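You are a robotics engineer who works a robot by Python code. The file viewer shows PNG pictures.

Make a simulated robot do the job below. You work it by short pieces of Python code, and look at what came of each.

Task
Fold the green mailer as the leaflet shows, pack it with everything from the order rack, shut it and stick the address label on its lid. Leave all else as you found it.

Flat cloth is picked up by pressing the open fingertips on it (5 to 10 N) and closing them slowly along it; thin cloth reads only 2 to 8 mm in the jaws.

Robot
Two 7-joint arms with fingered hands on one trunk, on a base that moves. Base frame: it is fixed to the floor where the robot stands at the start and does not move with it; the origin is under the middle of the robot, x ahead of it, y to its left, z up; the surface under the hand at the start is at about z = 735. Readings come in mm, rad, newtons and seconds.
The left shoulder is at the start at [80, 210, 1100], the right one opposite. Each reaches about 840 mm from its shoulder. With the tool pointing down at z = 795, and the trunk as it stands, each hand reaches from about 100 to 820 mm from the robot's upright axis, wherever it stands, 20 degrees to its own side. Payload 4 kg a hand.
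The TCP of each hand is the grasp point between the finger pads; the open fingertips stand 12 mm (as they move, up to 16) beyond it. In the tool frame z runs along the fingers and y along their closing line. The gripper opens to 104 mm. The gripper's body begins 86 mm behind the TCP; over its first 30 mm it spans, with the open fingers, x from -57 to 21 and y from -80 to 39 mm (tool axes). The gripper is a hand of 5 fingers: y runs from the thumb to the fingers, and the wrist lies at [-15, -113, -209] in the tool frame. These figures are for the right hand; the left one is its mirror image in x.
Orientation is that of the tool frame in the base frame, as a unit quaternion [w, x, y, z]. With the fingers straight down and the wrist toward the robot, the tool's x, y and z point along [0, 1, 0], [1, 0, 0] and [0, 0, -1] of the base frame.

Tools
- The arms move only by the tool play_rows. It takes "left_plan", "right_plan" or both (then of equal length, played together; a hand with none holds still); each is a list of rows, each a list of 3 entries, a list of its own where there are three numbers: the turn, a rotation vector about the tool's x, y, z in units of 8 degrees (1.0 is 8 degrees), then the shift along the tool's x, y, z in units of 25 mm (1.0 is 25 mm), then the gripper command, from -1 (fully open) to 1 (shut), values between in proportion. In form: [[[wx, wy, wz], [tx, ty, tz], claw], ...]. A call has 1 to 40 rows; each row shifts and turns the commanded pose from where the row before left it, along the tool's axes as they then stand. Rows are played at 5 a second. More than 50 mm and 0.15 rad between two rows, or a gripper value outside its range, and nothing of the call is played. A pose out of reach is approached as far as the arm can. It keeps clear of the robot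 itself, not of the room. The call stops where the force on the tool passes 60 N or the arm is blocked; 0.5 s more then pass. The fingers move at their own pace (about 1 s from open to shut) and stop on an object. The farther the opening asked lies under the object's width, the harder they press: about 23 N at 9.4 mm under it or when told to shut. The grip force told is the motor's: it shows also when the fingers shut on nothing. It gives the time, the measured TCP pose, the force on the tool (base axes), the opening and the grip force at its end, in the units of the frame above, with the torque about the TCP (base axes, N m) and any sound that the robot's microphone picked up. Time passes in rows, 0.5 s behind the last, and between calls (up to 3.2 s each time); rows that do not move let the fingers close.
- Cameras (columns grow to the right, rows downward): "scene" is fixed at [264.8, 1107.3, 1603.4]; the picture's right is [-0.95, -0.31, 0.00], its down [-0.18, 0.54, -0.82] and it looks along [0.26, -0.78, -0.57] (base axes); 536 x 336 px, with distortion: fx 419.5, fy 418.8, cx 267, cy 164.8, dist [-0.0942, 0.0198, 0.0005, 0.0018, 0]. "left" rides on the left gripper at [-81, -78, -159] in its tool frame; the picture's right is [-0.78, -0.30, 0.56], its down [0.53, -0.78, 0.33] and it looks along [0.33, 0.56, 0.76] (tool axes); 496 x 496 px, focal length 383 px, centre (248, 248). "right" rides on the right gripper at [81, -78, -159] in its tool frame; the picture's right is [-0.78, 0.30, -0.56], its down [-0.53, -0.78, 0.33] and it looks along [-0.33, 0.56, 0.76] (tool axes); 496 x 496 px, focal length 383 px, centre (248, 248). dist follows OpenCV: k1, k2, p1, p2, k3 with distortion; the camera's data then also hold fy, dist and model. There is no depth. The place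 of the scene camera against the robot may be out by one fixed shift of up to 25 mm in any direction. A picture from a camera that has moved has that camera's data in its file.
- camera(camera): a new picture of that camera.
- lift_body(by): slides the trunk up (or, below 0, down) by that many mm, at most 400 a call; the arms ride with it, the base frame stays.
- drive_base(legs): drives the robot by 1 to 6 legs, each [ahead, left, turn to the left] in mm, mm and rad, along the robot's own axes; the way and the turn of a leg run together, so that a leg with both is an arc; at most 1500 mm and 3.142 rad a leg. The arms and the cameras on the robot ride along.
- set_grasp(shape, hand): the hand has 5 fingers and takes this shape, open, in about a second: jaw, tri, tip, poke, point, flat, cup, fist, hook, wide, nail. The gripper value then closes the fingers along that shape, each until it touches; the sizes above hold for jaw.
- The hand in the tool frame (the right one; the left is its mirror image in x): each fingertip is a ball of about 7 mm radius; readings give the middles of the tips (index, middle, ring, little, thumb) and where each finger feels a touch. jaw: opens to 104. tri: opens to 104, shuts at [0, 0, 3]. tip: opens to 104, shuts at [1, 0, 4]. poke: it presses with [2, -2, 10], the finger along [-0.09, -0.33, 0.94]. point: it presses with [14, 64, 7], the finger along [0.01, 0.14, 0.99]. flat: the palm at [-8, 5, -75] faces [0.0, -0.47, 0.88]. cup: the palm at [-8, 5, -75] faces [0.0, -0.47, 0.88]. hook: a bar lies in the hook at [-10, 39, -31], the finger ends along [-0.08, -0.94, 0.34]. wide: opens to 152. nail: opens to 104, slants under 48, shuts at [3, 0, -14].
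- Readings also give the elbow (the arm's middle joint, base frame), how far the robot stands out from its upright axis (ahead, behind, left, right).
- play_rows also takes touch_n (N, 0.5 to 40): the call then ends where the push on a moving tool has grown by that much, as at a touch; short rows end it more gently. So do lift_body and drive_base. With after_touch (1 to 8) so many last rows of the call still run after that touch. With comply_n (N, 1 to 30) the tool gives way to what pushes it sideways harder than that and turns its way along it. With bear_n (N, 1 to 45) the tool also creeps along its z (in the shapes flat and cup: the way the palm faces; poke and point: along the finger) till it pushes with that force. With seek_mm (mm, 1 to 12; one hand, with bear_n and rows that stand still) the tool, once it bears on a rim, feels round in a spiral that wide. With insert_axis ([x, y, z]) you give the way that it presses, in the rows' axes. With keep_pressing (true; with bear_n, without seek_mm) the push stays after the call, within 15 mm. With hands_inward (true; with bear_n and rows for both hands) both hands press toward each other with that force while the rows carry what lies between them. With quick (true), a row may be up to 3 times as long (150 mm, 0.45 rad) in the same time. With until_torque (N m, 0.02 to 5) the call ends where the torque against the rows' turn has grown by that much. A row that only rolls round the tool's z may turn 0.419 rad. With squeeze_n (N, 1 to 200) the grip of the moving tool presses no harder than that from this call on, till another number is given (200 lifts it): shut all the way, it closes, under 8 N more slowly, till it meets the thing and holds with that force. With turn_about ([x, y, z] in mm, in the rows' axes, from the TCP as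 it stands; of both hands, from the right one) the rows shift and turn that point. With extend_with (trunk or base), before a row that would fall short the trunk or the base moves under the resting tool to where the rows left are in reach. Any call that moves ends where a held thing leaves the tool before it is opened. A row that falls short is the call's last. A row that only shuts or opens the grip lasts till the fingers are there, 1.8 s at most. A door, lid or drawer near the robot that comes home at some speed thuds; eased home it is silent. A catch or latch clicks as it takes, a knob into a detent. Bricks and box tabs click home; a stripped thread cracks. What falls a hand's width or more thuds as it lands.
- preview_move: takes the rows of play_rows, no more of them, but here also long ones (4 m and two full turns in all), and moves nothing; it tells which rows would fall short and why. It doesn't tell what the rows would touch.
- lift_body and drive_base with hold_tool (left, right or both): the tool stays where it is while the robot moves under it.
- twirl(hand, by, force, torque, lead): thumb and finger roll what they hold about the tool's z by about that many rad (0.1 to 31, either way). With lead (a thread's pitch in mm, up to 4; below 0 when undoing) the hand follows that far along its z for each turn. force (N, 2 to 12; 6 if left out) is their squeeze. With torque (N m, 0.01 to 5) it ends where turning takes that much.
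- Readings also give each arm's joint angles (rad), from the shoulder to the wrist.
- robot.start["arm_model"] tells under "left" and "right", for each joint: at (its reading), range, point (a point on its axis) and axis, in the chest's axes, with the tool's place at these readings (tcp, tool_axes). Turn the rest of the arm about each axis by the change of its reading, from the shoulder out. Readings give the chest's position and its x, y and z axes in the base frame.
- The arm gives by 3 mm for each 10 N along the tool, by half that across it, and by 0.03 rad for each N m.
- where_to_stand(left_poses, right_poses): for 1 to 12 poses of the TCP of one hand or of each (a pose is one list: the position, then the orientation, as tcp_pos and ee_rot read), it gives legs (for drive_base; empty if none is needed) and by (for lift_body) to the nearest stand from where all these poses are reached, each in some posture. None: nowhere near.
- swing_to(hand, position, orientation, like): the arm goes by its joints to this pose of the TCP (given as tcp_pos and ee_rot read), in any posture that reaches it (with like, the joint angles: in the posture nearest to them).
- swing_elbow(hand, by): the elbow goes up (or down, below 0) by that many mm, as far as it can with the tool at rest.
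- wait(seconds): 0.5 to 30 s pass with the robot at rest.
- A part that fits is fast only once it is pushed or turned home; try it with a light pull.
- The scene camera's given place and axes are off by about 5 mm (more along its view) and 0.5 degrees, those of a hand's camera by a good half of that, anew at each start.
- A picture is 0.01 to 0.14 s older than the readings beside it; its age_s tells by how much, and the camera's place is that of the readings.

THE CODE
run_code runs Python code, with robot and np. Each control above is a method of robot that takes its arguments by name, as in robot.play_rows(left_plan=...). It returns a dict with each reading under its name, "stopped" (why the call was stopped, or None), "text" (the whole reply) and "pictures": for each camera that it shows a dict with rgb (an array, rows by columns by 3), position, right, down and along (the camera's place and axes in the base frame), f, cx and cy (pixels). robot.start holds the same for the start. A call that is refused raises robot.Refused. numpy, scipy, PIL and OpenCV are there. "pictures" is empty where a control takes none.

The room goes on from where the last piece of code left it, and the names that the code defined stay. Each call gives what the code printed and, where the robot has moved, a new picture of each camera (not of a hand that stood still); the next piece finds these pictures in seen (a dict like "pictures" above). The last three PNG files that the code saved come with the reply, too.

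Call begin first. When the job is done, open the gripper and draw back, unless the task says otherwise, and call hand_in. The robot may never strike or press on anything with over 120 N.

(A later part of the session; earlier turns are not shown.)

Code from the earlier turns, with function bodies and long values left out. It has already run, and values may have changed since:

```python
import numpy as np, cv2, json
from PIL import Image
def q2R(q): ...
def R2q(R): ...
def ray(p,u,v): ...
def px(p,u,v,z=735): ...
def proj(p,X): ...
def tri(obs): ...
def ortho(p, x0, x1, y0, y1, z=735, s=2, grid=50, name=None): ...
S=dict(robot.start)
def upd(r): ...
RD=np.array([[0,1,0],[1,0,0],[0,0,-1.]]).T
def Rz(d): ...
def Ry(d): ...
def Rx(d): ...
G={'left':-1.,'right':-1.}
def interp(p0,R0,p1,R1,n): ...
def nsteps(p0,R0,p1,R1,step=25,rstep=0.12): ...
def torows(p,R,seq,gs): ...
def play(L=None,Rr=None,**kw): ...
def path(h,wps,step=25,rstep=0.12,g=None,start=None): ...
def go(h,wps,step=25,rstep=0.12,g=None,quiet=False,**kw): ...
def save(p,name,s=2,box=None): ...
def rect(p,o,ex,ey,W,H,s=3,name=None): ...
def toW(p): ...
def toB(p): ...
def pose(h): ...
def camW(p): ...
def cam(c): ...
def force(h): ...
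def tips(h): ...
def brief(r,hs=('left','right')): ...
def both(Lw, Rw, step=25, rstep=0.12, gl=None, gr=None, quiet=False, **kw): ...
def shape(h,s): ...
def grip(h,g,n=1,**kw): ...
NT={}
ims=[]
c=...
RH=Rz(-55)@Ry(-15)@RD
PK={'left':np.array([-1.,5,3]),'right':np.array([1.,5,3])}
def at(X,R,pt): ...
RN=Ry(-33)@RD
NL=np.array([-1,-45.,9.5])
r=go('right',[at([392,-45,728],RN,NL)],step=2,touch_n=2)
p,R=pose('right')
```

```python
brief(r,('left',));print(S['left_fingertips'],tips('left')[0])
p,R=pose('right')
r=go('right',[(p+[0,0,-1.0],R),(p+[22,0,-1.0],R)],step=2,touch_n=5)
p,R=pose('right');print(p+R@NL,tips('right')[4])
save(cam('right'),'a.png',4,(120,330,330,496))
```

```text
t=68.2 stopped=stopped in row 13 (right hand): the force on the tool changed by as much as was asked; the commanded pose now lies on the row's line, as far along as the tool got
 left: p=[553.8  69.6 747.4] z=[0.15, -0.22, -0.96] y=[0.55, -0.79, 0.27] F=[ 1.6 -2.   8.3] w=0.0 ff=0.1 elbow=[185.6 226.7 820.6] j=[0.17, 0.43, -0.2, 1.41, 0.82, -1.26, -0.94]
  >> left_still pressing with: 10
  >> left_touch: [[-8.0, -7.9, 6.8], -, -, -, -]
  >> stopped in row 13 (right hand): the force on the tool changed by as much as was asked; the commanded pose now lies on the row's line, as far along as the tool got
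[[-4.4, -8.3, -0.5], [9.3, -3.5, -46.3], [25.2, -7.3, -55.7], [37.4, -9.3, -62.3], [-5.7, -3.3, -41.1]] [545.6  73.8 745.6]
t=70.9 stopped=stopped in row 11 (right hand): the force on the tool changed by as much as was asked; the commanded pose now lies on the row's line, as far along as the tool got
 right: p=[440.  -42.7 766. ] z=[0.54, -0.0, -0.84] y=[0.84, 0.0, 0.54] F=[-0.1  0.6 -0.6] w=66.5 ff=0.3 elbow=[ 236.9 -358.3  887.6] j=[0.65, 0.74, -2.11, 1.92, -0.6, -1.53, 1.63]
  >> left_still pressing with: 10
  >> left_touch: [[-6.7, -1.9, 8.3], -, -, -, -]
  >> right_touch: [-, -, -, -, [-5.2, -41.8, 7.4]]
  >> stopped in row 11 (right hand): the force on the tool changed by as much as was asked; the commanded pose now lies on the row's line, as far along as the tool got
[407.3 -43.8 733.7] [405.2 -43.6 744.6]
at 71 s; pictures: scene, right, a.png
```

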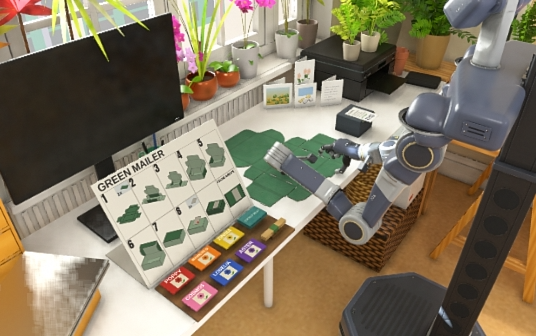

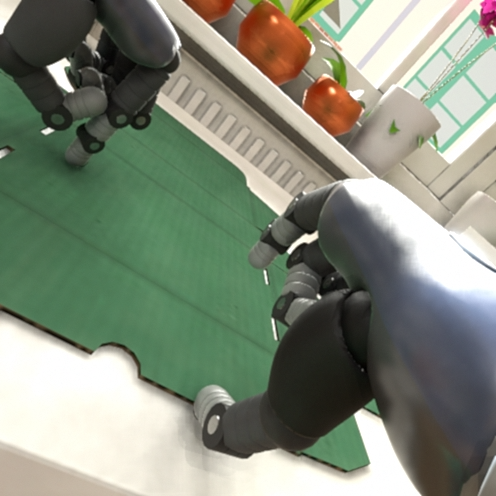

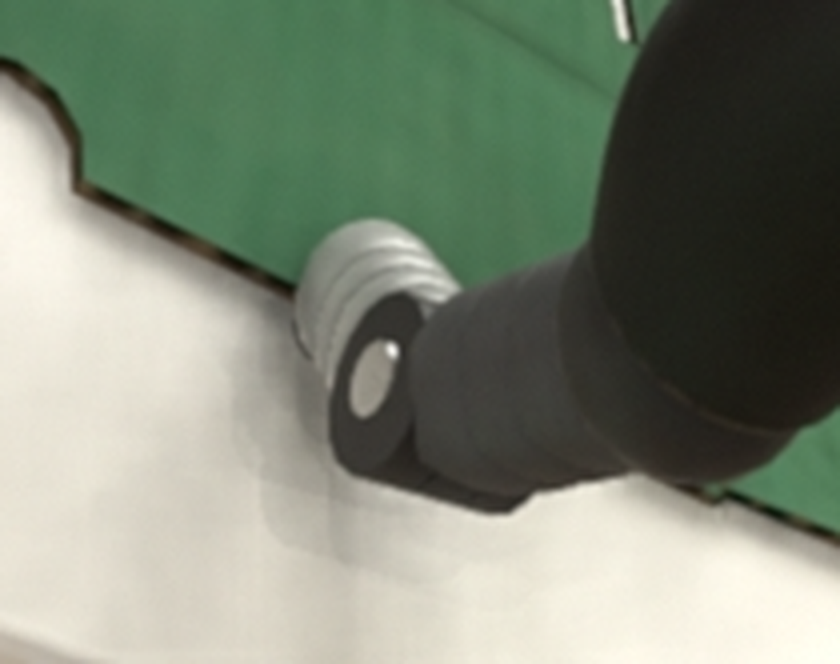

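```python
p,R=pose('right')
r=go('right',[(p+[2.5,0,0],R),(p+[3,0,4],R),(p+[4.5,0,12],R)],step=2)
p,R=pose('right');print(p+R@NL,tips('right')[4])
save(cam('right'),'a.png',4,(120,330,330,496))
```

```text
t=73.3 stopped=None
 right: p=[445.4 -44.4 776. ] z=[0.54, -0.0, -0.84] y=[0.84, -0.0, 0.54] F=[-0.3  0.1 -0.6] w=67.3 ff=0.1 elbow=[ 234.7 -357.8  889. ] j=[0.65, 0.75, -2.08, 1.94, -0.58, -1.53, 1.6]
  >> left_still pressing with: 10
  >> left_touch: [[-4.1, 7.8, 11.9], -, -, -, -]
[412.7 -45.4 743.7] [410.6 -46.8 753.2]
at 73 s; pictures: scene, right, a.png
```

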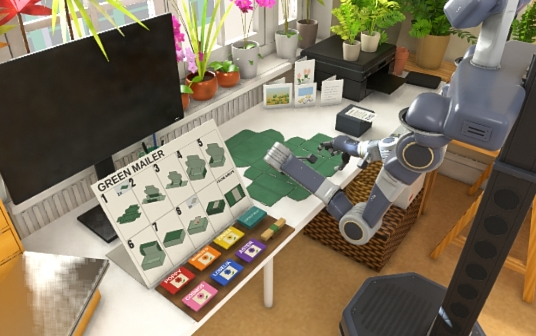

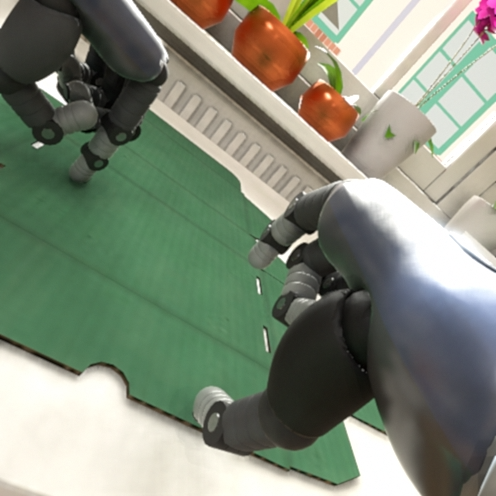

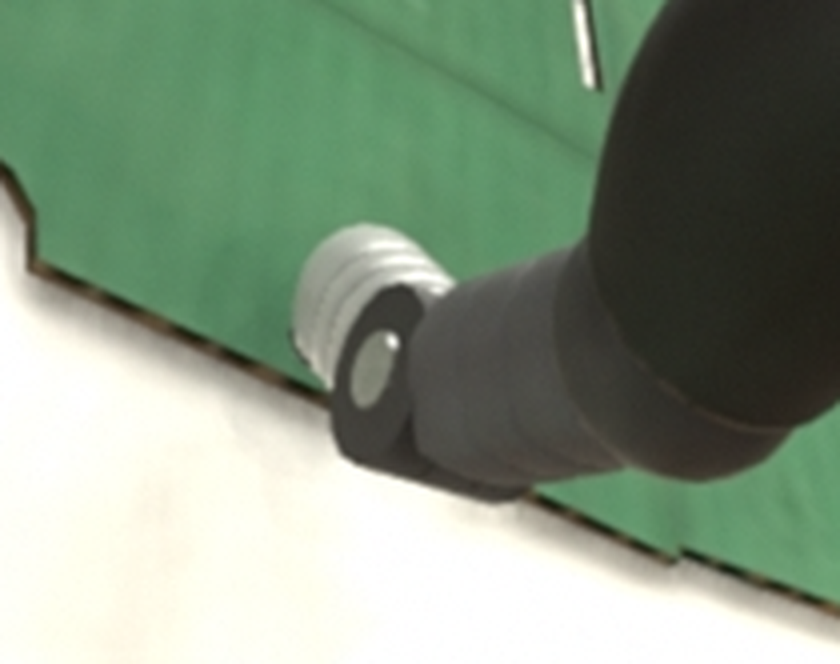

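```python
c=cam('right');print(S['left_fingertips'][0],force('left'))
ortho(c,360,560,-160,60,z=737,s=5,grid=10,name='a.png')
save(c,'b.png',5,(0,300,248,496))
for i in range(4):
    r=upd(robot.wait(seconds=0.7));print(S['left_fingertips'][0],force('left'),pose('left')[0],tips('left')[0])
```

```text
[-0.7, 5.1, 3.8] [-1.9  2.9 10.3]
[-2.1, 3.7, 3.3] [-0.  -0.5 10.9] [552.8  71.4 747.3] [553.6  66.5 745.1]
[-1.9, 1.9, 4.0] [ 2.8 -3.   9.5] [554.1  69.5 747.7] [554.2  66.  744.4]
[-2.6, -2.0, 0.9] [ 3.  -2.5  6.5] [553.8  69.3 747.6] [550.7  69.2 746.2]
[-4.0, -7.3, -1.0] [ 1.9 -1.5 10.5] [553.7  69.4 747.3] [546.2  73.  746.3]
at 76 s; pictures: scene, a.png, b.png
```

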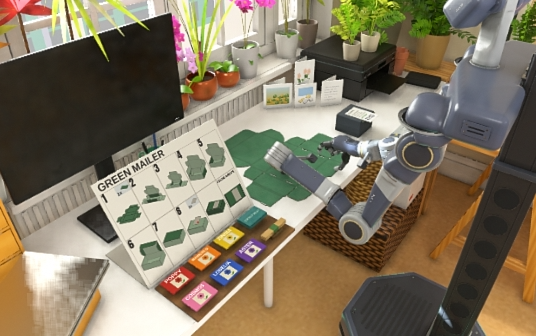

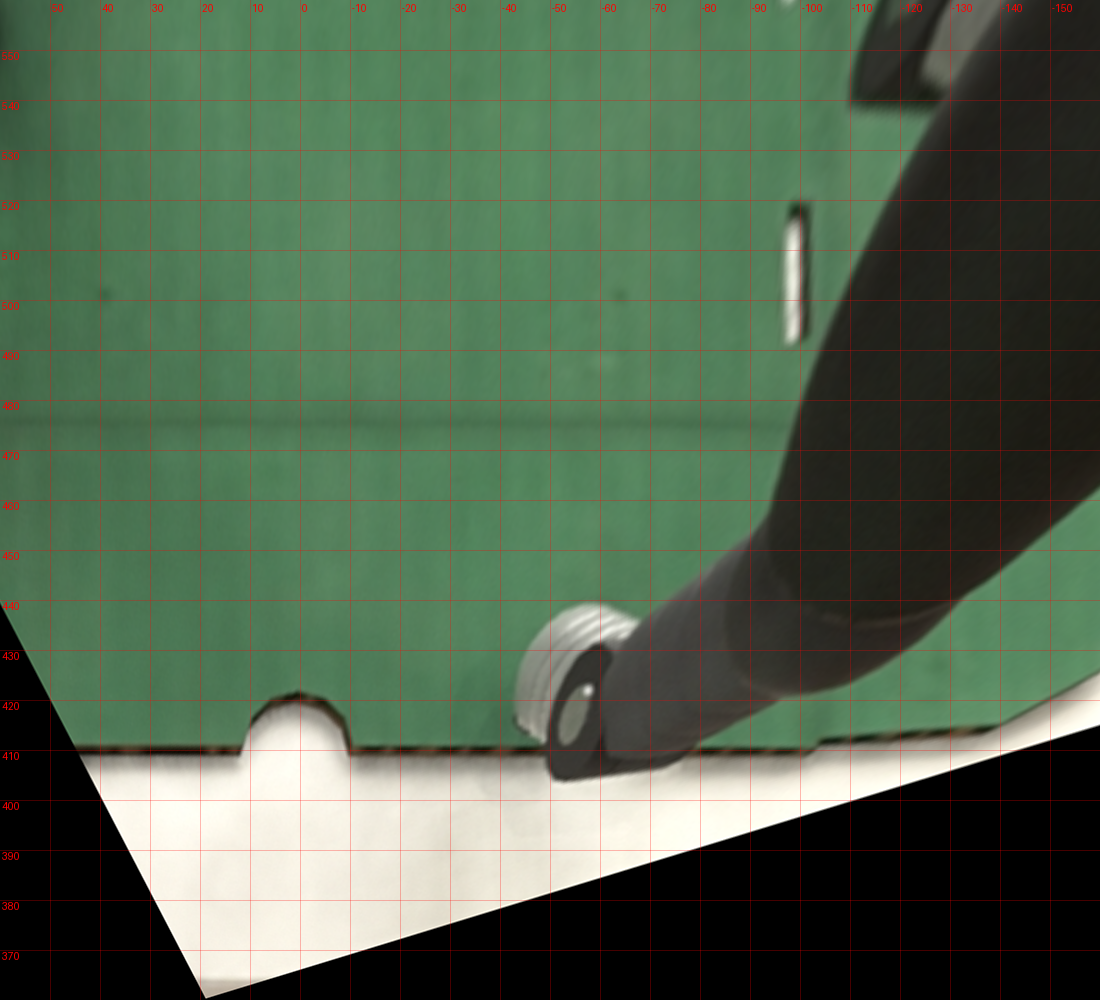

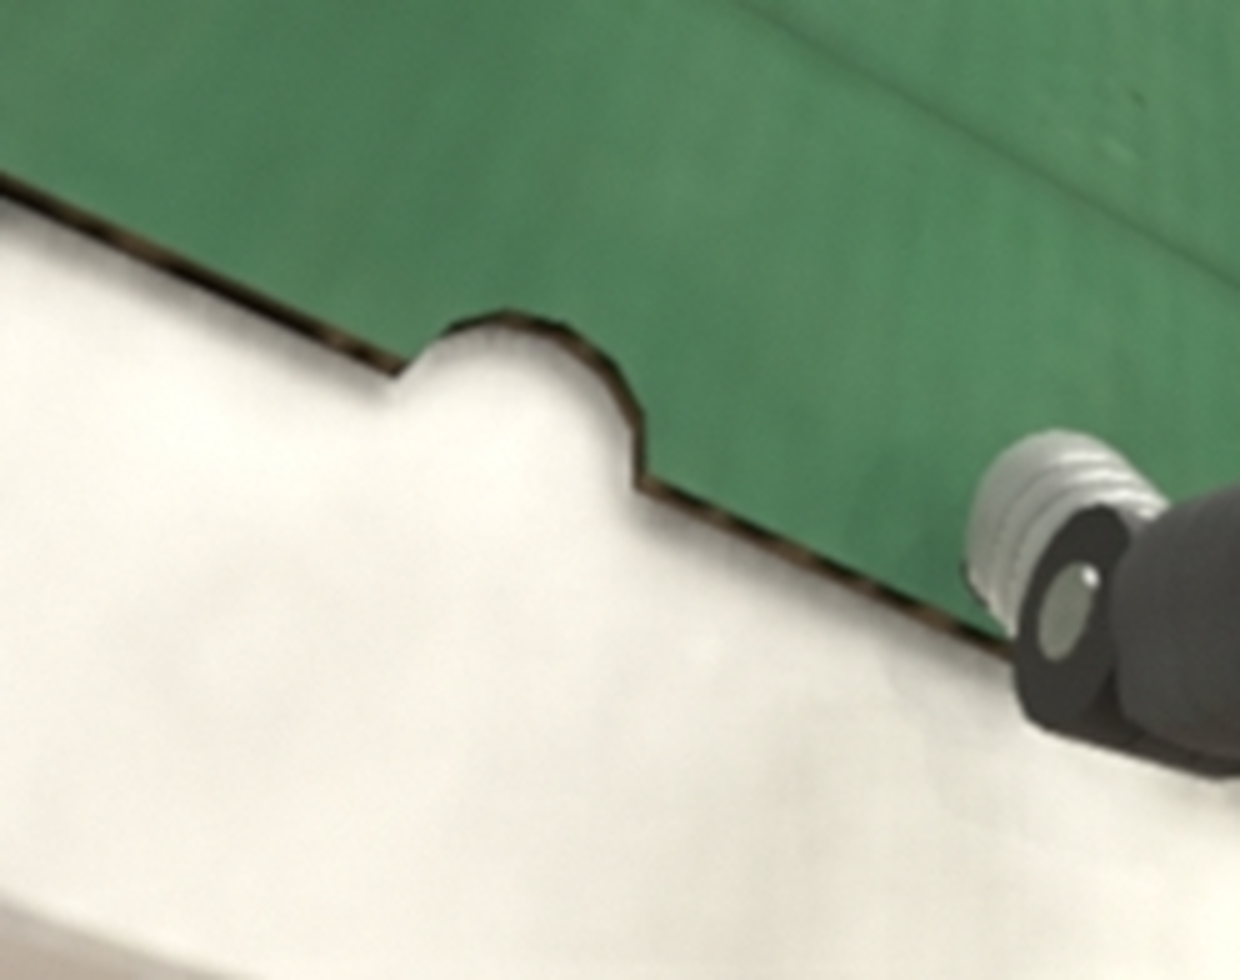

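```python
RN=Ry(-40)@RD
r=go('right',[at([398,-45,745],RN,NL)],step=8,quiet=True)
r=go('right',[at([398,-45,730],RN,NL)],step=1.5,touch_n=2.5)
p,R=pose('right');print(p+R@NL,tips('right')[4])
for i in range(6):
    p0=p+[3*(i+1),0,-0.3]
    r=go('right',[(p0,R)],step=1.5,quiet=True)
    p_,R_=pose('right');print(p_+R_@NL,tips('right')[4],force('right'),S['right_fingertips'][4],r.get('right_touch'))
save(cam('right'),'a.png',4,(120,330,330,496))
```

```text
t=79.9 stopped=stopped in row 11 (right hand): the force on the tool changed by as much as was asked; the commanded pose now lies on the row's line, as far along as the tool got
 right: p=[427.  -42.3 769.4] z=[0.64, -0.0, -0.77] y=[0.77, -0.0, 0.64] F=[0.7 0.6 0.1] w=66.9 ff=0.1 elbow=[ 234.3 -351.2  884.3] j=[0.66, 0.72, -2.24, 1.9, -0.78, -1.6, 1.73]
  >> left_still pressing with: 10
  >> left_touch: [[-4.8, 4.4, 10.5], -, -, -, -]
  >> stopped in row 11 (right hand): the force on the tool changed by as much as was asked; the commanded pose now lies on the row's line, as far along as the tool got
[398.6 -43.2 733.2] [395.4 -43.3 743.3]
[402.4 -44.1 733.5] [399.2 -44.2 743.6] [-0.8  0.5  0.7] [-1.1, -41.0, -0.3] [None, None, None, None, [3.2, -44.2, 8.9]]
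[403.7 -43.3 732.6] [399.8 -45.2 743.4] [-0.2 -0.4 -0.1] [-3.0, -41.1, -1.2] None
[407.4 -43.8 733.7] [403.4 -44.4 743.2] [-1.4 -0.1  2.4] [-1.6, -42.0, -0.3] [None, None, None, None, [3.6, -44.7, 8.5]]
[409.6 -43.  733.6] [406.7 -46.  745.2] [-2.4 -0.7  2.9] [-3.9, -39.7, -1.3] [None, None, None, None, [-4.2, -41.4, 7.5]]
[415.3 -42.2 731.9] [414.2 -45.6 744. ] [-3.4 -1.1  0.3] [-4.4, -38.0, -0.5] [None, None, None, None, [-8.3, -37.8, 6.5]]
[416.9 -43.6 733.9] [413.3 -43.3 743.3] [ 1.8 -0.3  1.1] [-0.8, -41.7, 0.0] [None, None, None, None, [4.0, -44.5, 9.4]]
at 86 s; pictures: scene, right, a.png
```

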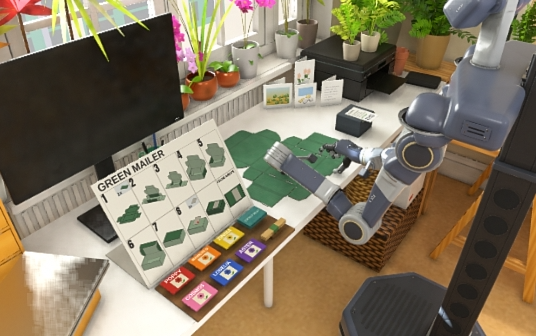

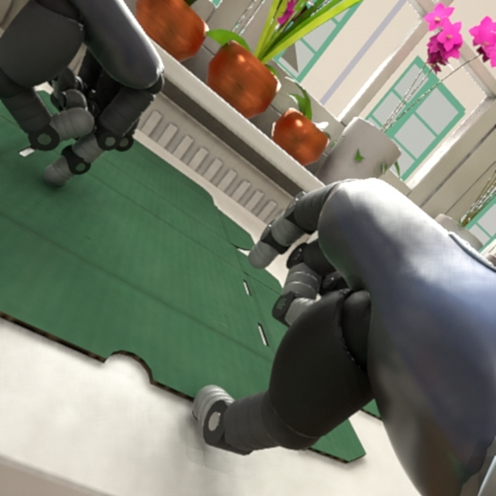

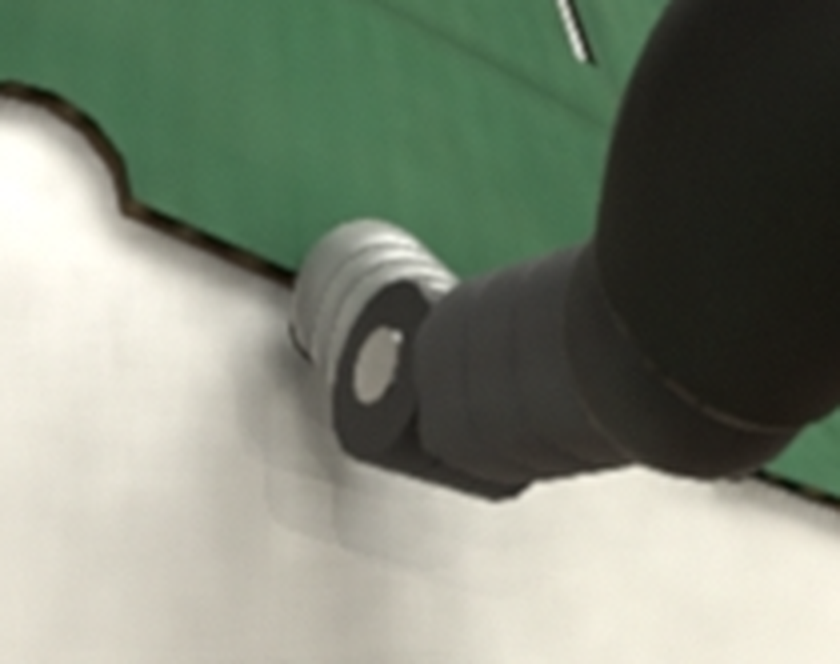

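```python
c=cam('right')
ortho(c,360,620,-160,120,z=737,s=4,grid=20,name='a.png')
c2=cam('left');save(c2,'b.png',2)
```

```text
at 86 s; pictures: a.png, b.png
```

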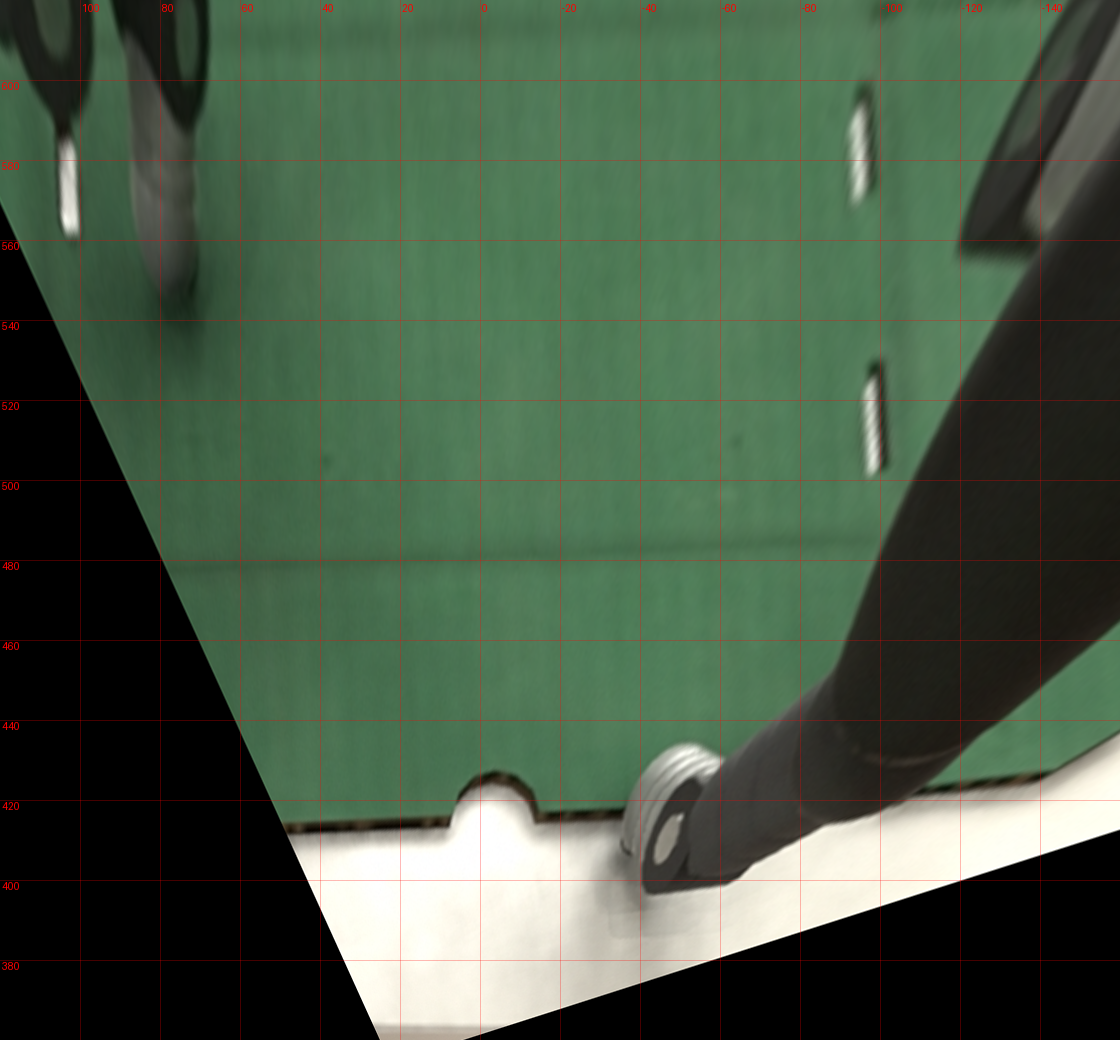

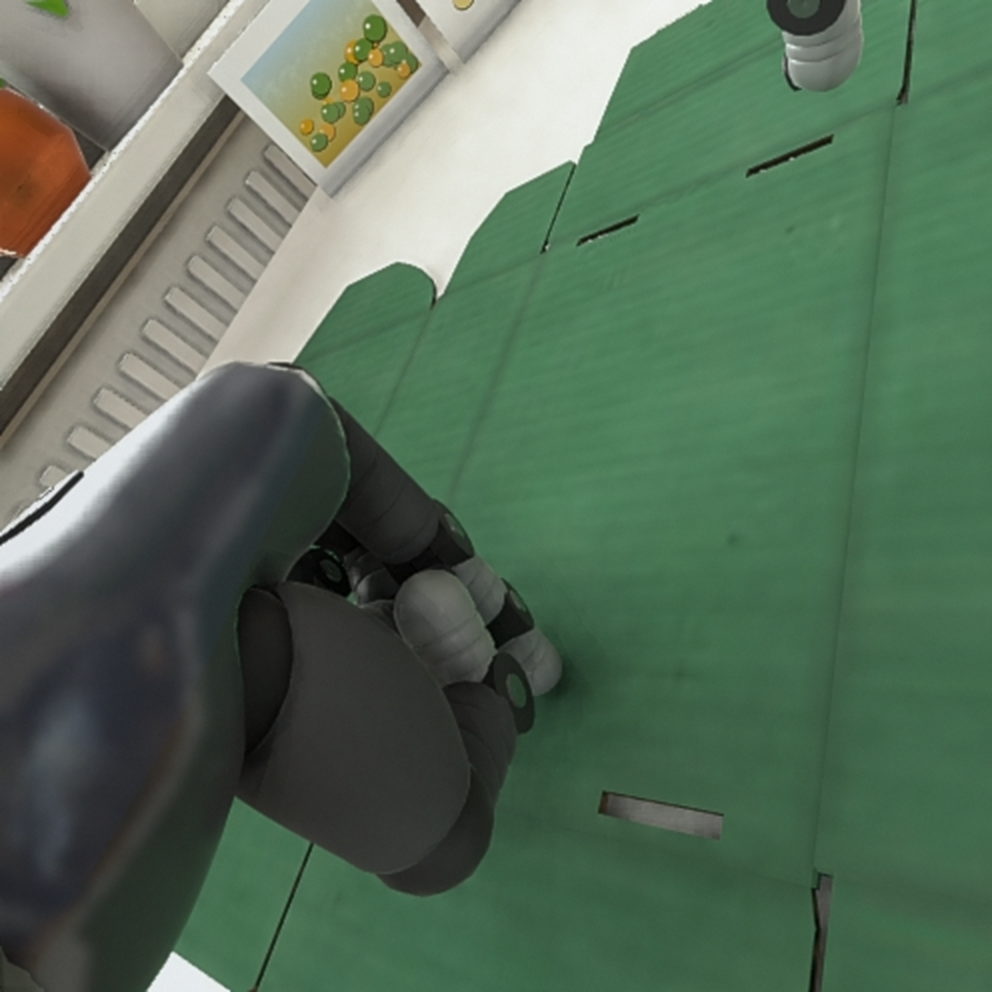

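```python
pl,Rl=pose('left');pr,Rr_=pose('right')
r=both([(pl+[0,0,10],),(pl+[0,20,60],)],[(pr+[-8,0,5],),(pr+[-10,-40,60],)],step=15)
r=upd(robot.lift_body(by=120));brief(r)
shape('left','jaw')
sc=cam('scene')
for uv in [(433,256),(470,205),(520,298),(383,268),(305,232),(268,306)]: print(uv,px(sc,*uv,z=0))
r=both([([470,60,900],Rz(-30)@RD)],[([440,-200,900],Rz(20)@Ry(-10)@RD)])
```

```text
t=88.5 stopped=None
 left: p=[553.2  90.6 799.1] z=[0.15, -0.22, -0.97] y=[0.55, -0.79, 0.26] F=[-0.6 -0.4  0.2] w=0.0 ff=0.0 elbow=[202.3 234.5 830.8] j=[0.21, 0.51, -0.18, 1.5, 0.82, -1.42, -0.86]
 right: p=[435.1 -82.1 828.4] z=[0.64, -0.01, -0.77] y=[0.77, -0.0, 0.64] F=[-1.5  0.5  0.8] w=67.0 ff=0.1 elbow=[ 231.8 -394.8  915.1] j=[0.8, 0.86, -2.23, 2.13, -0.7, -1.6, 1.62]
t=90.5 stopped=None
 left: p=[554.3  90.1 920.5] z=[0.15, -0.22, -0.97] y=[0.55, -0.79, 0.26] F=[ 0.5 -1.5  0. ] w=0.0 ff=0.1 elbow=[203.1 237.1 950.5] j=[0.21, 0.51, -0.18, 1.5, 0.82, -1.42, -0.86]
 right: p=[434.3 -83.3 948.5] z=[0.64, -0.01, -0.77] y=[0.77, -0.01, 0.64] F=[0.1 0.1 0.2] w=67.0 ff=0.1 elbow=[ 237.8 -392.5 1037.2] j=[0.79, 0.87, -2.23, 2.13, -0.7, -1.61, 1.63]
(433, 256) [ 113.5 -672.1    0. ]
(470, 205) [   78.5 -1216.9     0. ]
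(520, 298) [-323.9 -658.5    0. ]
(383, 268) [ 287.8 -439.3    0. ]
(305, 232) [ 742.9 -418.     0. ]
(268, 306) [605.5  91.3   0. ]
t=93.4 stopped=None
 left: p=[468.5  60.9 899.4] z=[-0.0, 0.0, -1.0] y=[0.87, -0.5, -0.0] F=[ 0.   0.5 -0.3] w=100.7 ff=0.1 elbow=[149.2 213.6 928.9] j=[0.02, 0.3, -0.31, 1.87, 0.22, -1.51, -0.15]
 right: p=[ 440.6 -199.5  898.7] z=[0.17, 0.06, -0.98] y=[0.93, 0.34, 0.18] F=[ 0.7 -0.3 -0.4] w=67.0 ff=0.0 elbow=[ 192.  -491.2 1248.8] j=[1.13, 1.62, -2.23, 2.09, 0.17, -0.56, 1.53]
at 93 s; pictures: scene, right, left
```

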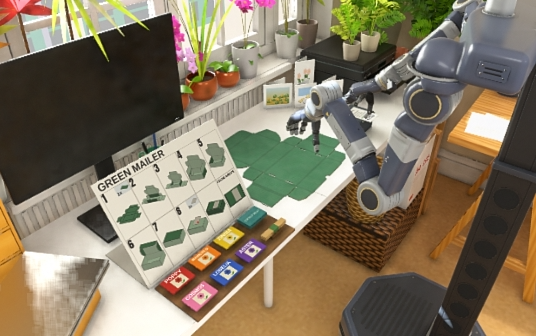

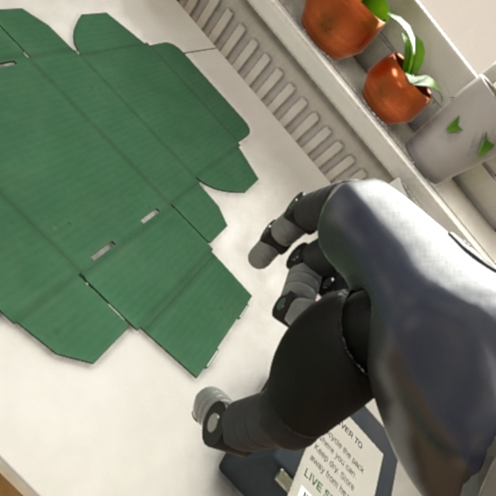

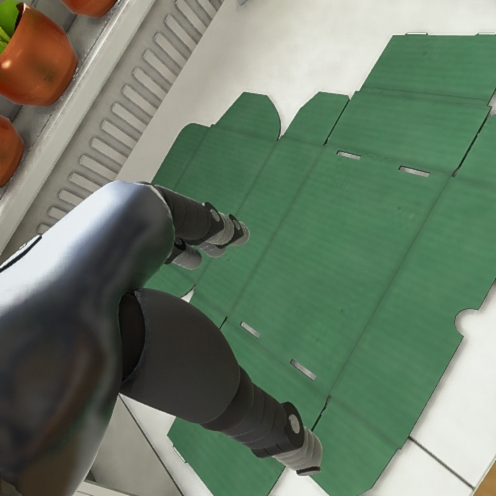

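```python
r=upd(robot.swing_elbow(hand='right',by=-200));brief(r,('right',))
def preview(h,wps,step=25,rstep=0.12):
    rows=path(h,wps,1e4,3.0)
    r=robot.preview_move(**{h+'_plan':rows});print(r['text'].split('\nleft fingertips')[0].split('\nright fingertips')[0])
w=[([400,200,1050],Rz(10)@RD),([200,500,1050],Rz(80)@Ry(-10)@RD),([60,560,1050],Rz(125)@Ry(-15)@RD)]
preview('left',w)
```

```text
t=95.2 stopped=None
 right: p=[ 440.8 -199.4  899.3] z=[0.17, 0.06, -0.98] y=[0.93, 0.34, 0.18] F=[0.  0.8 0.1] w=67.0 ff=0.0 elbow=[  80.1 -464.3 1053.3] j=[1.49, 0.94, -1.88, 2.09, 0.57, -0.87, 0.43]
left hand would fall short: row 2, 3 (row 2: the arm would meet the robot's body; short by 229.0 mm and 0.785 rad; another posture of the arm reaches the last pose; with extend_with the robot looks for a place from which the rows are in reach)
at 95 s; pictures: scene
```

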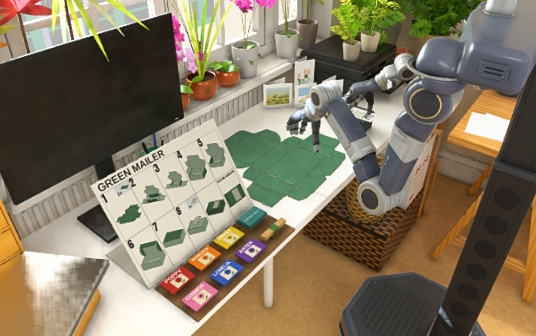

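```python
w=[([480,200,1080],Rz(0)@Ry(-20)@RD),([420,520,1120],Rz(40)@Ry(-25)@RD),([200,680,1120],Rz(80)@Ry(-25)@RD),([0,700,1120],Rz(115)@Ry(-25)@RD)]
preview('left',w)
```

```text
every row is in reach
at 95 s; pictures: scene
```

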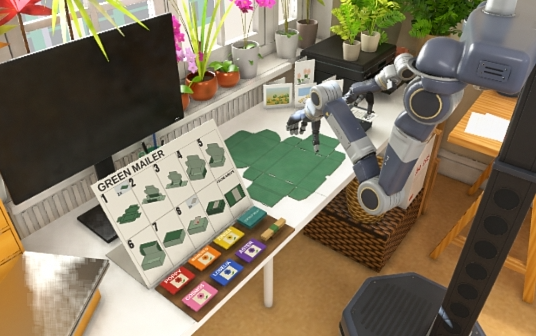

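```python
r=go('left',w[:2],step=35);a=cam('left')
r=go('left',w[2:3],step=35);b=cam('left')
Image.fromarray(np.hstack([a['rgb'],b['rgb']])).save('a.png')
```

```text
t=99.0 stopped=None
 left: p=[ 420.9  519.7 1119.5] z=[0.33, 0.27, -0.91] y=[0.69, 0.58, 0.42] F=[-0.1  0.2 -0.9] w=100.6 ff=0.1 elbow=[222.3 313.3 980. ] j=[0.66, 0.7, 0.21, 2.05, 0.05, -1.68, -0.17]
t=101.2 stopped=None
 left: p=[ 200.2  681.4 1120.5] z=[0.07, 0.42, -0.91] y=[0.15, 0.89, 0.42] F=[ 0.2 -0.3  0.8] w=100.6 ff=0.1 elbow=[185.6 365.7 995.3] j=[1.03, 0.76, 0.36, 1.96, -0.2, -1.57, -0.17]
at 101 s; pictures: scene, left, a.png
```

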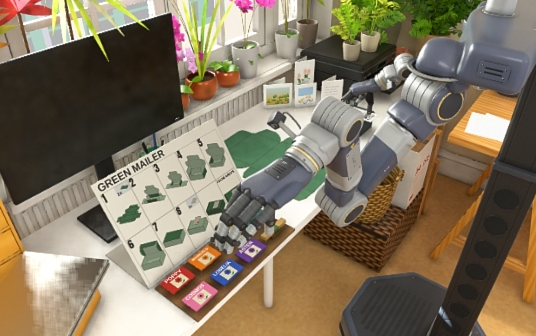

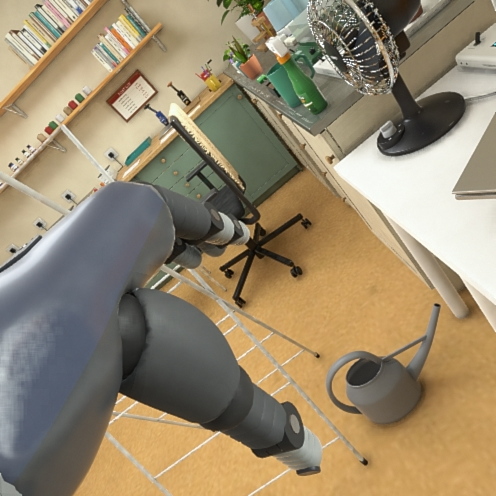

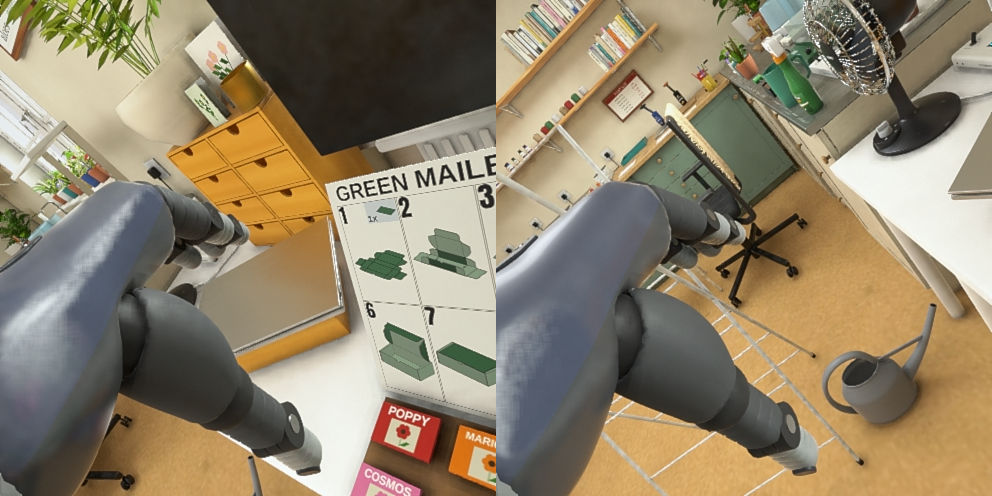

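```python
for uv in [(365,462),(318,355),(380,420)]: print(px(b,*uv,z=0))
w=[([200,600,1120],Rz(130)@Ry(-10)@RD),([180,560,1120],Rz(165)@Ry(0)@RD)]
preview('left',w[:1]);preview('left',w)
```

```text
[-114.7 1221.3    0. ]
[-107.6 1702.7    0. ]
[  -5.7 1310.6    0. ]
every row is in reach
every row is in reach
at 101 s; pictures: scene
```

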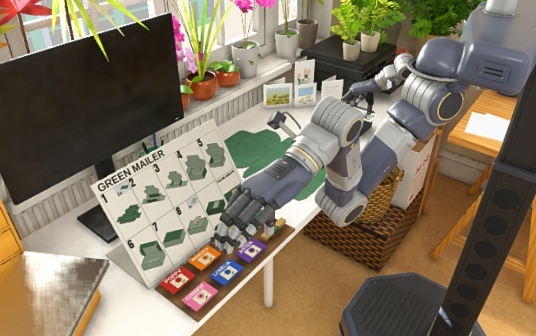

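```python
r=go('left',w,step=35);a=cam('left')
ortho(a,-1500,300,-600,1200,z=0,s=0.5,grid=200,name='a.png')
```

```text
t=104.6 stopped=None
 left: p=[ 179.1  559.1 1119.4] z=[-0.0, 0.0, -1.0] y=[-0.96, 0.27, 0.0] F=[-0.2  0.5 -0.1] w=100.6 ff=0.0 elbow=[ 338.4  311.7 1111.4] j=[0.45, 1.24, 0.75, 1.62, -1.78, -1.96, 0.76]
at 105 s; pictures: scene, left, a.png
```

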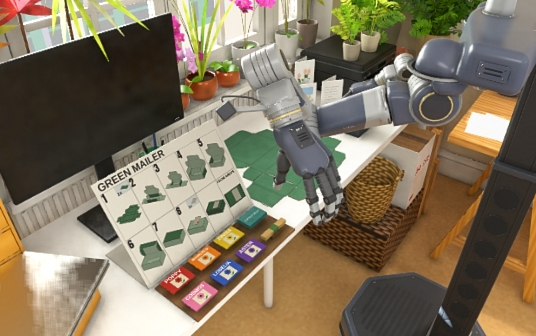

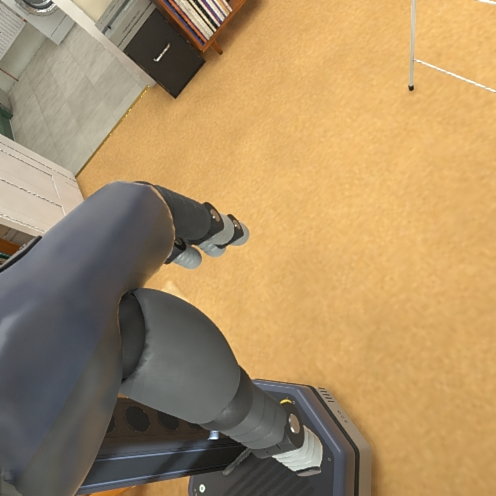

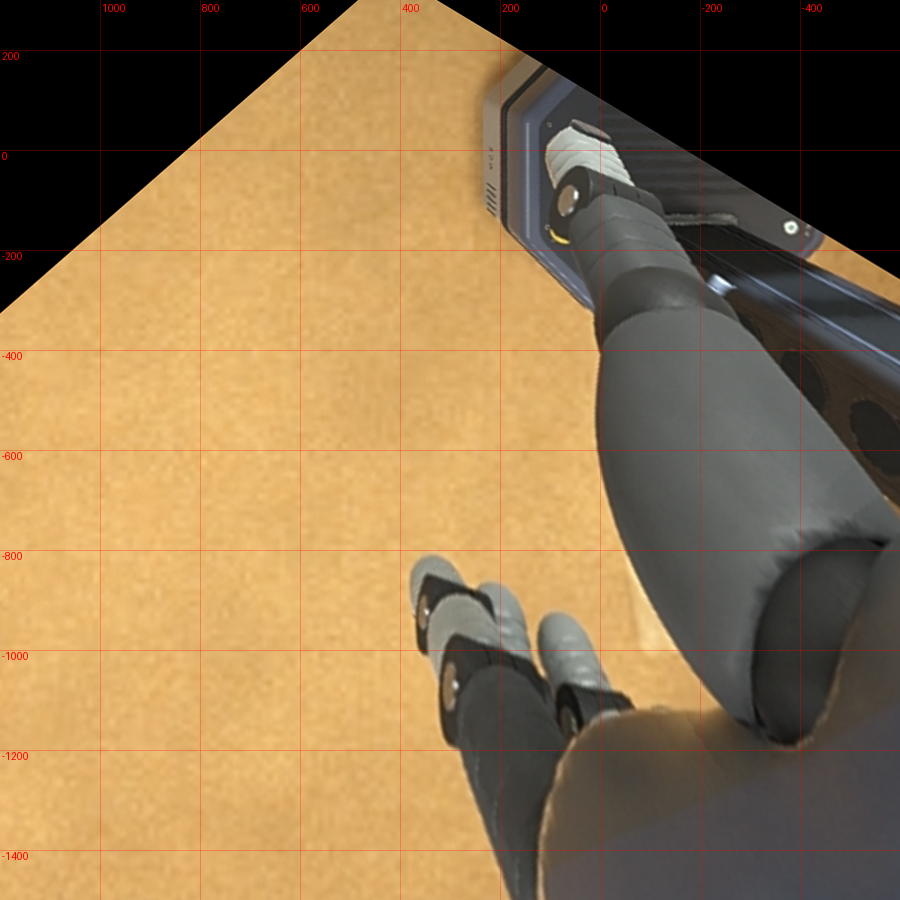

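```python
r=go('left',[([200,600,1120],Rz(100)@Ry(-15)@RD),([420,480,1100],Rz(40)@Ry(-20)@RD),([480,200,1000],Rz(0)@Ry(-10)@RD),([520,60,920],Rz(-30)@RD)],step=35)
r=upd(robot.drive_base(legs=[[-90,0,0]],touch_n=10));brief(r);print(S['robot x, y, heading'])
grip('left',-0.2,2);print(S['left_fingertips'])
r=go('left',[([550,10,780],Rz(-30)@RD)])
r=go('left',[([550,10,735],Rz(-30)@RD)],step=4,touch_n=4);print(tips('left'))
```

```text
t=111.7 stopped=None
 left: p=[522.3  59.6 920.8] z=[0.0, 0.0, -1.0] y=[0.87, -0.5, 0.0] F=[-0.6 -0.   1. ] w=100.6 ff=0.1 elbow=[179.4  49.  983.2] j=[-0.91, 0.69, 0.98, 1.69, -0.19, -1.54, -0.69]
t=113.9 stopped=None
 left: p=[430.8  58.5 921.9] z=[0.01, -0.0, -1.0] y=[0.87, -0.5, 0.01] F=[-0.4  0.5 -0.2] w=100.6 ff=0.0 elbow=[ 88.4  49.8 982.5] j=[-0.91, 0.69, 0.98, 1.69, -0.19, -1.54, -0.69]
 right: p=[ 349.5 -201.5  900.1] z=[0.17, 0.06, -0.98] y=[0.93, 0.33, 0.18] F=[-1.   0.8 -0.5] w=67.0 ff=0.0 elbow=[  -8.6 -461.2 1051. ] j=[1.49, 0.95, -1.88, 2.09, 0.57, -0.87, 0.43]
[-55.4, 115.0, -0.344]
[[-5.6, 38.2, 4.5], [11.1, 37.7, 4.1], [27.0, 39.5, 0.5], [42.9, 40.2, -12.3], [0.1, -38.4, 2.7]]
t=118.4 stopped=None
 left: p=[547.4  10.2 780.7] z=[0.0, -0.0, -1.0] y=[0.87, -0.5, 0.0] F=[0.2 0.2 1. ] w=63.6 ff=0.1 elbow=[ 153.3   67.6 1010.7] j=[-0.62, 0.84, 0.93, 0.83, -0.24, -0.91, -0.7]
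t=121.0 stopped=stopped in row 10 (left hand): the force on the tool changed by as much as was asked; the commanded pose now lies on the row's line, as far along as the tool got
 left: p=[551.1   8.6 750. ] z=[0.0, 0.0, -1.0] y=[0.86, -0.5, -0.0] F=[-0.3  0.1  1.4] w=64.0 ff=0.0 elbow=[ 163.3   74.7 1012.2] j=[-0.57, 0.84, 0.91, 0.7, -0.24, -0.8, -0.71]
  >> left_touch: [[-8.6, 41.0, 11.8], -, -, -, [-4.5, -43.5, 12.0]]
  >> stopped in row 10 (left hand): the force on the tool changed by as much as was asked; the commanded pose now lies on the row's line, as far along as the tool got
[[581.3 -15.4 745.4]
 [590.1  -1.1 745.9]
 [598.8  12.1 749.5]
 [607.4  25.5 762.4]
 [518.   28.  747.3]]
at 121 s; pictures: scene, right, left
```

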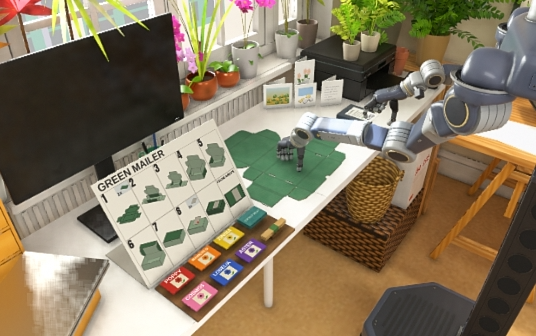

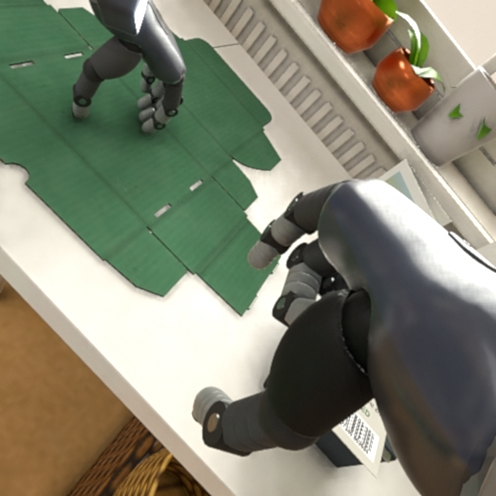

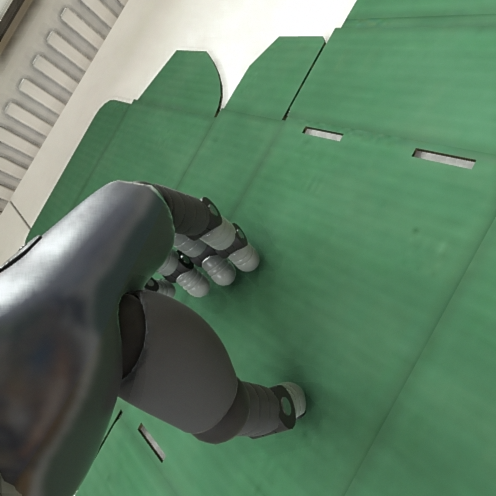

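```python
def rowsfor(h,seq,g=None):
    p,R=pose(h);return torows(p,R,seq,[G[h] if g is None else g]*len(seq))
def playh(h,rows,**kw): return play(rows,None,**kw) if h=='left' else play(None,rows,**kw)
def drag(h,d,yaw=0,n=None,F=8,keep=True):
    p,R=pose(h);p1=p+np.array([d[0],d[1],0]);R1=Rz(yaw)@R
    n=n or max(3,nsteps(p,R,p1,R1,8,0.03))
    seq=[(p,R)]*3+interp(p,R,p1,R1,n)+[(p1,R1)]
    r=playh(h,rowsfor(h,seq),bear_n=F,keep_pressing=keep);brief(r,(h,));return r
r=drag('left',(-108,-3),-2.5)
c=cam('right');ortho(c,280,640,-280,200,z=737,s=2.6,grid=20,name='a.png')
```

```text
t=124.9 stopped=None
 left: p=[445.2   6.8 749.9] z=[0.01, 0.0, -1.0] y=[0.85, -0.53, 0.01] F=[2.9 0.5 8.2] w=58.5 ff=0.9 elbow=[ 51.5  89.  950.8] j=[-0.94, 0.49, 0.96, 1.24, -0.03, -0.98, -0.63]
  >> left_still pressing with: 8
  >> left_touch: [[-9.8, 40.9, 12.5], [6.9, 37.2, 12.0], -, -, [-3.0, -39.2, 11.4]]
at 125 s; pictures: scene, left, a.png
```

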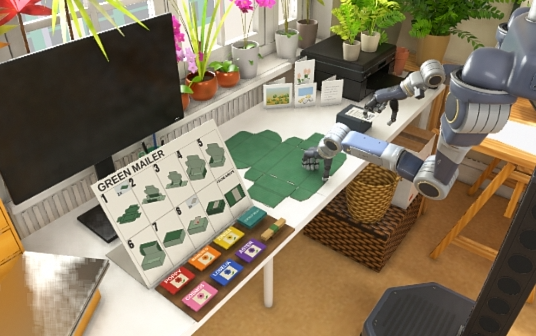

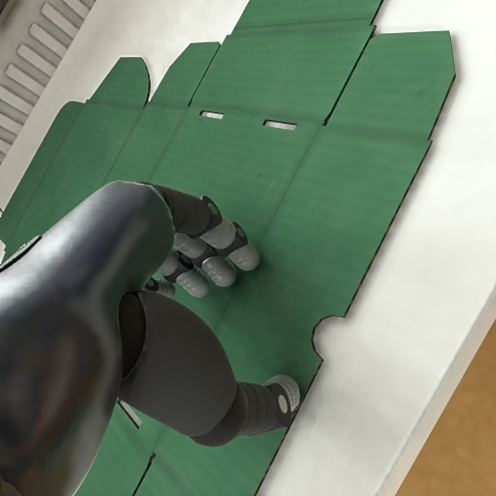

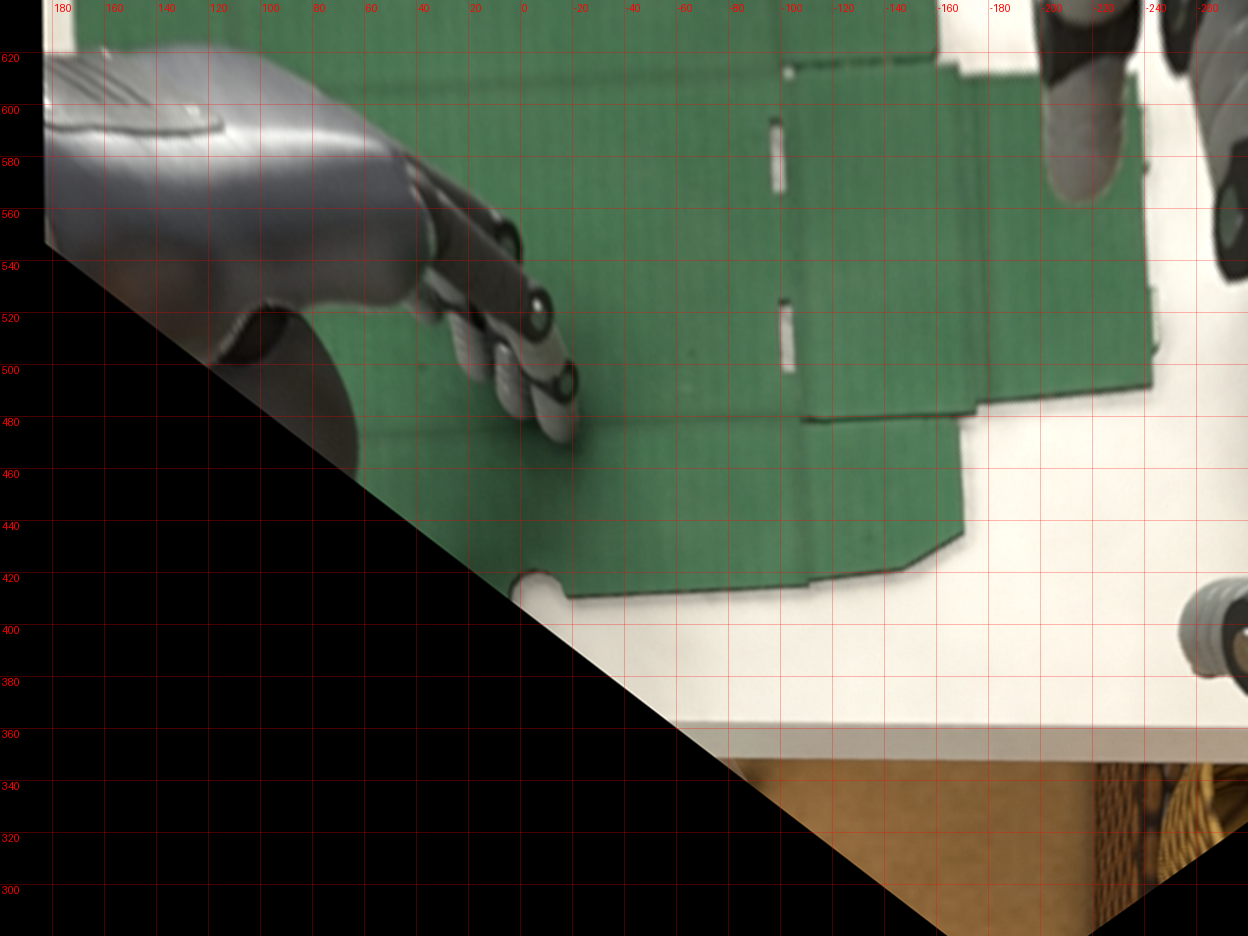

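```python
p,R=pose('left')
r=go('left',[(p+[0,0,25],R)],quiet=True)
shape('left','wide');print(S['left_fingertips'])
r=upd(robot.swing_elbow(hand='left',by=-60));brief(r,('left',))
RH=Rz(-70)@RD
r=go('left',[([535,0,775],RH)])
r=go('left',[([535,0,715],RH)],step=4,touch_n=4);print(tips('left'))
```

```text
[[-5.5, 82.4, -13.8], [11.2, 81.9, -12.8], [27.7, 80.0, -13.3], [44.8, 73.9, -32.5], [0.5, -82.1, -14.3]]
t=127.5 stopped=None
 left: p=[443.4   9.  769.1] z=[-0.0, 0.01, -1.0] y=[0.84, -0.54, -0.01] F=[-0.2 -0.3 -0.2] w=151.8 ff=0.1 elbow=[ 60.9 136.  938.5] j=[-0.67, 0.39, 0.5, 1.3, 0.07, -1.05, -0.44]
  >> left hand out of reach, approached as far as the arm can: row 1
t=129.3 stopped=None
 left: p=[534.1  -2.9 774.6] z=[-0.0, -0.0, -1.0] y=[0.34, -0.94, 0.0] F=[ 0.7 -1.3  0.1] w=151.8 ff=0.0 elbow=[ 209.5  135.1 1031.7] j=[-0.27, 0.94, 0.4, 0.45, 0.32, -1.13, -1.34]
t=132.4 stopped=stopped in row 13 (left hand): the force on the tool changed by as much as was asked; the commanded pose now lies on the row's line, as far along as the tool got
 left: p=[537.   -0.6 733.4] z=[0.01, 0.0, -1.0] y=[0.34, -0.94, 0.0] F=[ 0.2 -0.8  0.3] w=151.9 ff=0.3 elbow=[ 230.6  146.9 1048.9] j=[-0.21, 1.02, 0.41, 0.14, 0.34, -0.93, -1.45]
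  >> left_touch: [-, [7.0, 88.4, -5.9], -, -, -]
  >> stopped in row 13 (left hand): the force on the tool changed by as much as was asked; the commanded pose now lies on the row's line, as far along as the tool got
[[560.1 -79.8 747.3]
 [575.7 -75.6 746.5]
 [591.6 -69.9 751.2]
 [607.2 -57.7 771.5]
 [508.8  78.1 749.5]]
at 132 s; pictures: scene, left
```

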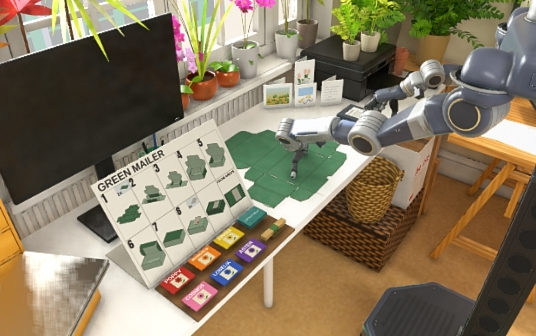

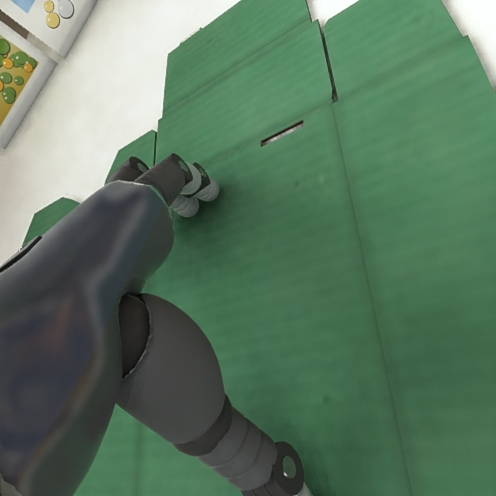

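```python
r=drag('left',(-30,0),-1,F=8)
c=cam('right');ortho(c,280,640,-280,200,z=737,s=2.6,grid=20,name='a.png')
```

```text
t=134.6 stopped=None
 left: p=[508.7  -0.4 730.1] z=[0.01, -0.0, -1.0] y=[0.34, -0.94, 0.01] F=[ 3.  -0.2  8.4] w=151.9 ff=0.0 elbow=[ 188.9  135.  1007. ] j=[-0.3, 0.83, 0.42, 0.48, 0.36, -1.07, -1.4]
  >> left_still pressing with: 8
  >> left_touch: [-, [9.5, 88.9, -6.9], -, -, [0.2, -84.1, -9.6]]
at 135 s; pictures: scene, left, a.png
```

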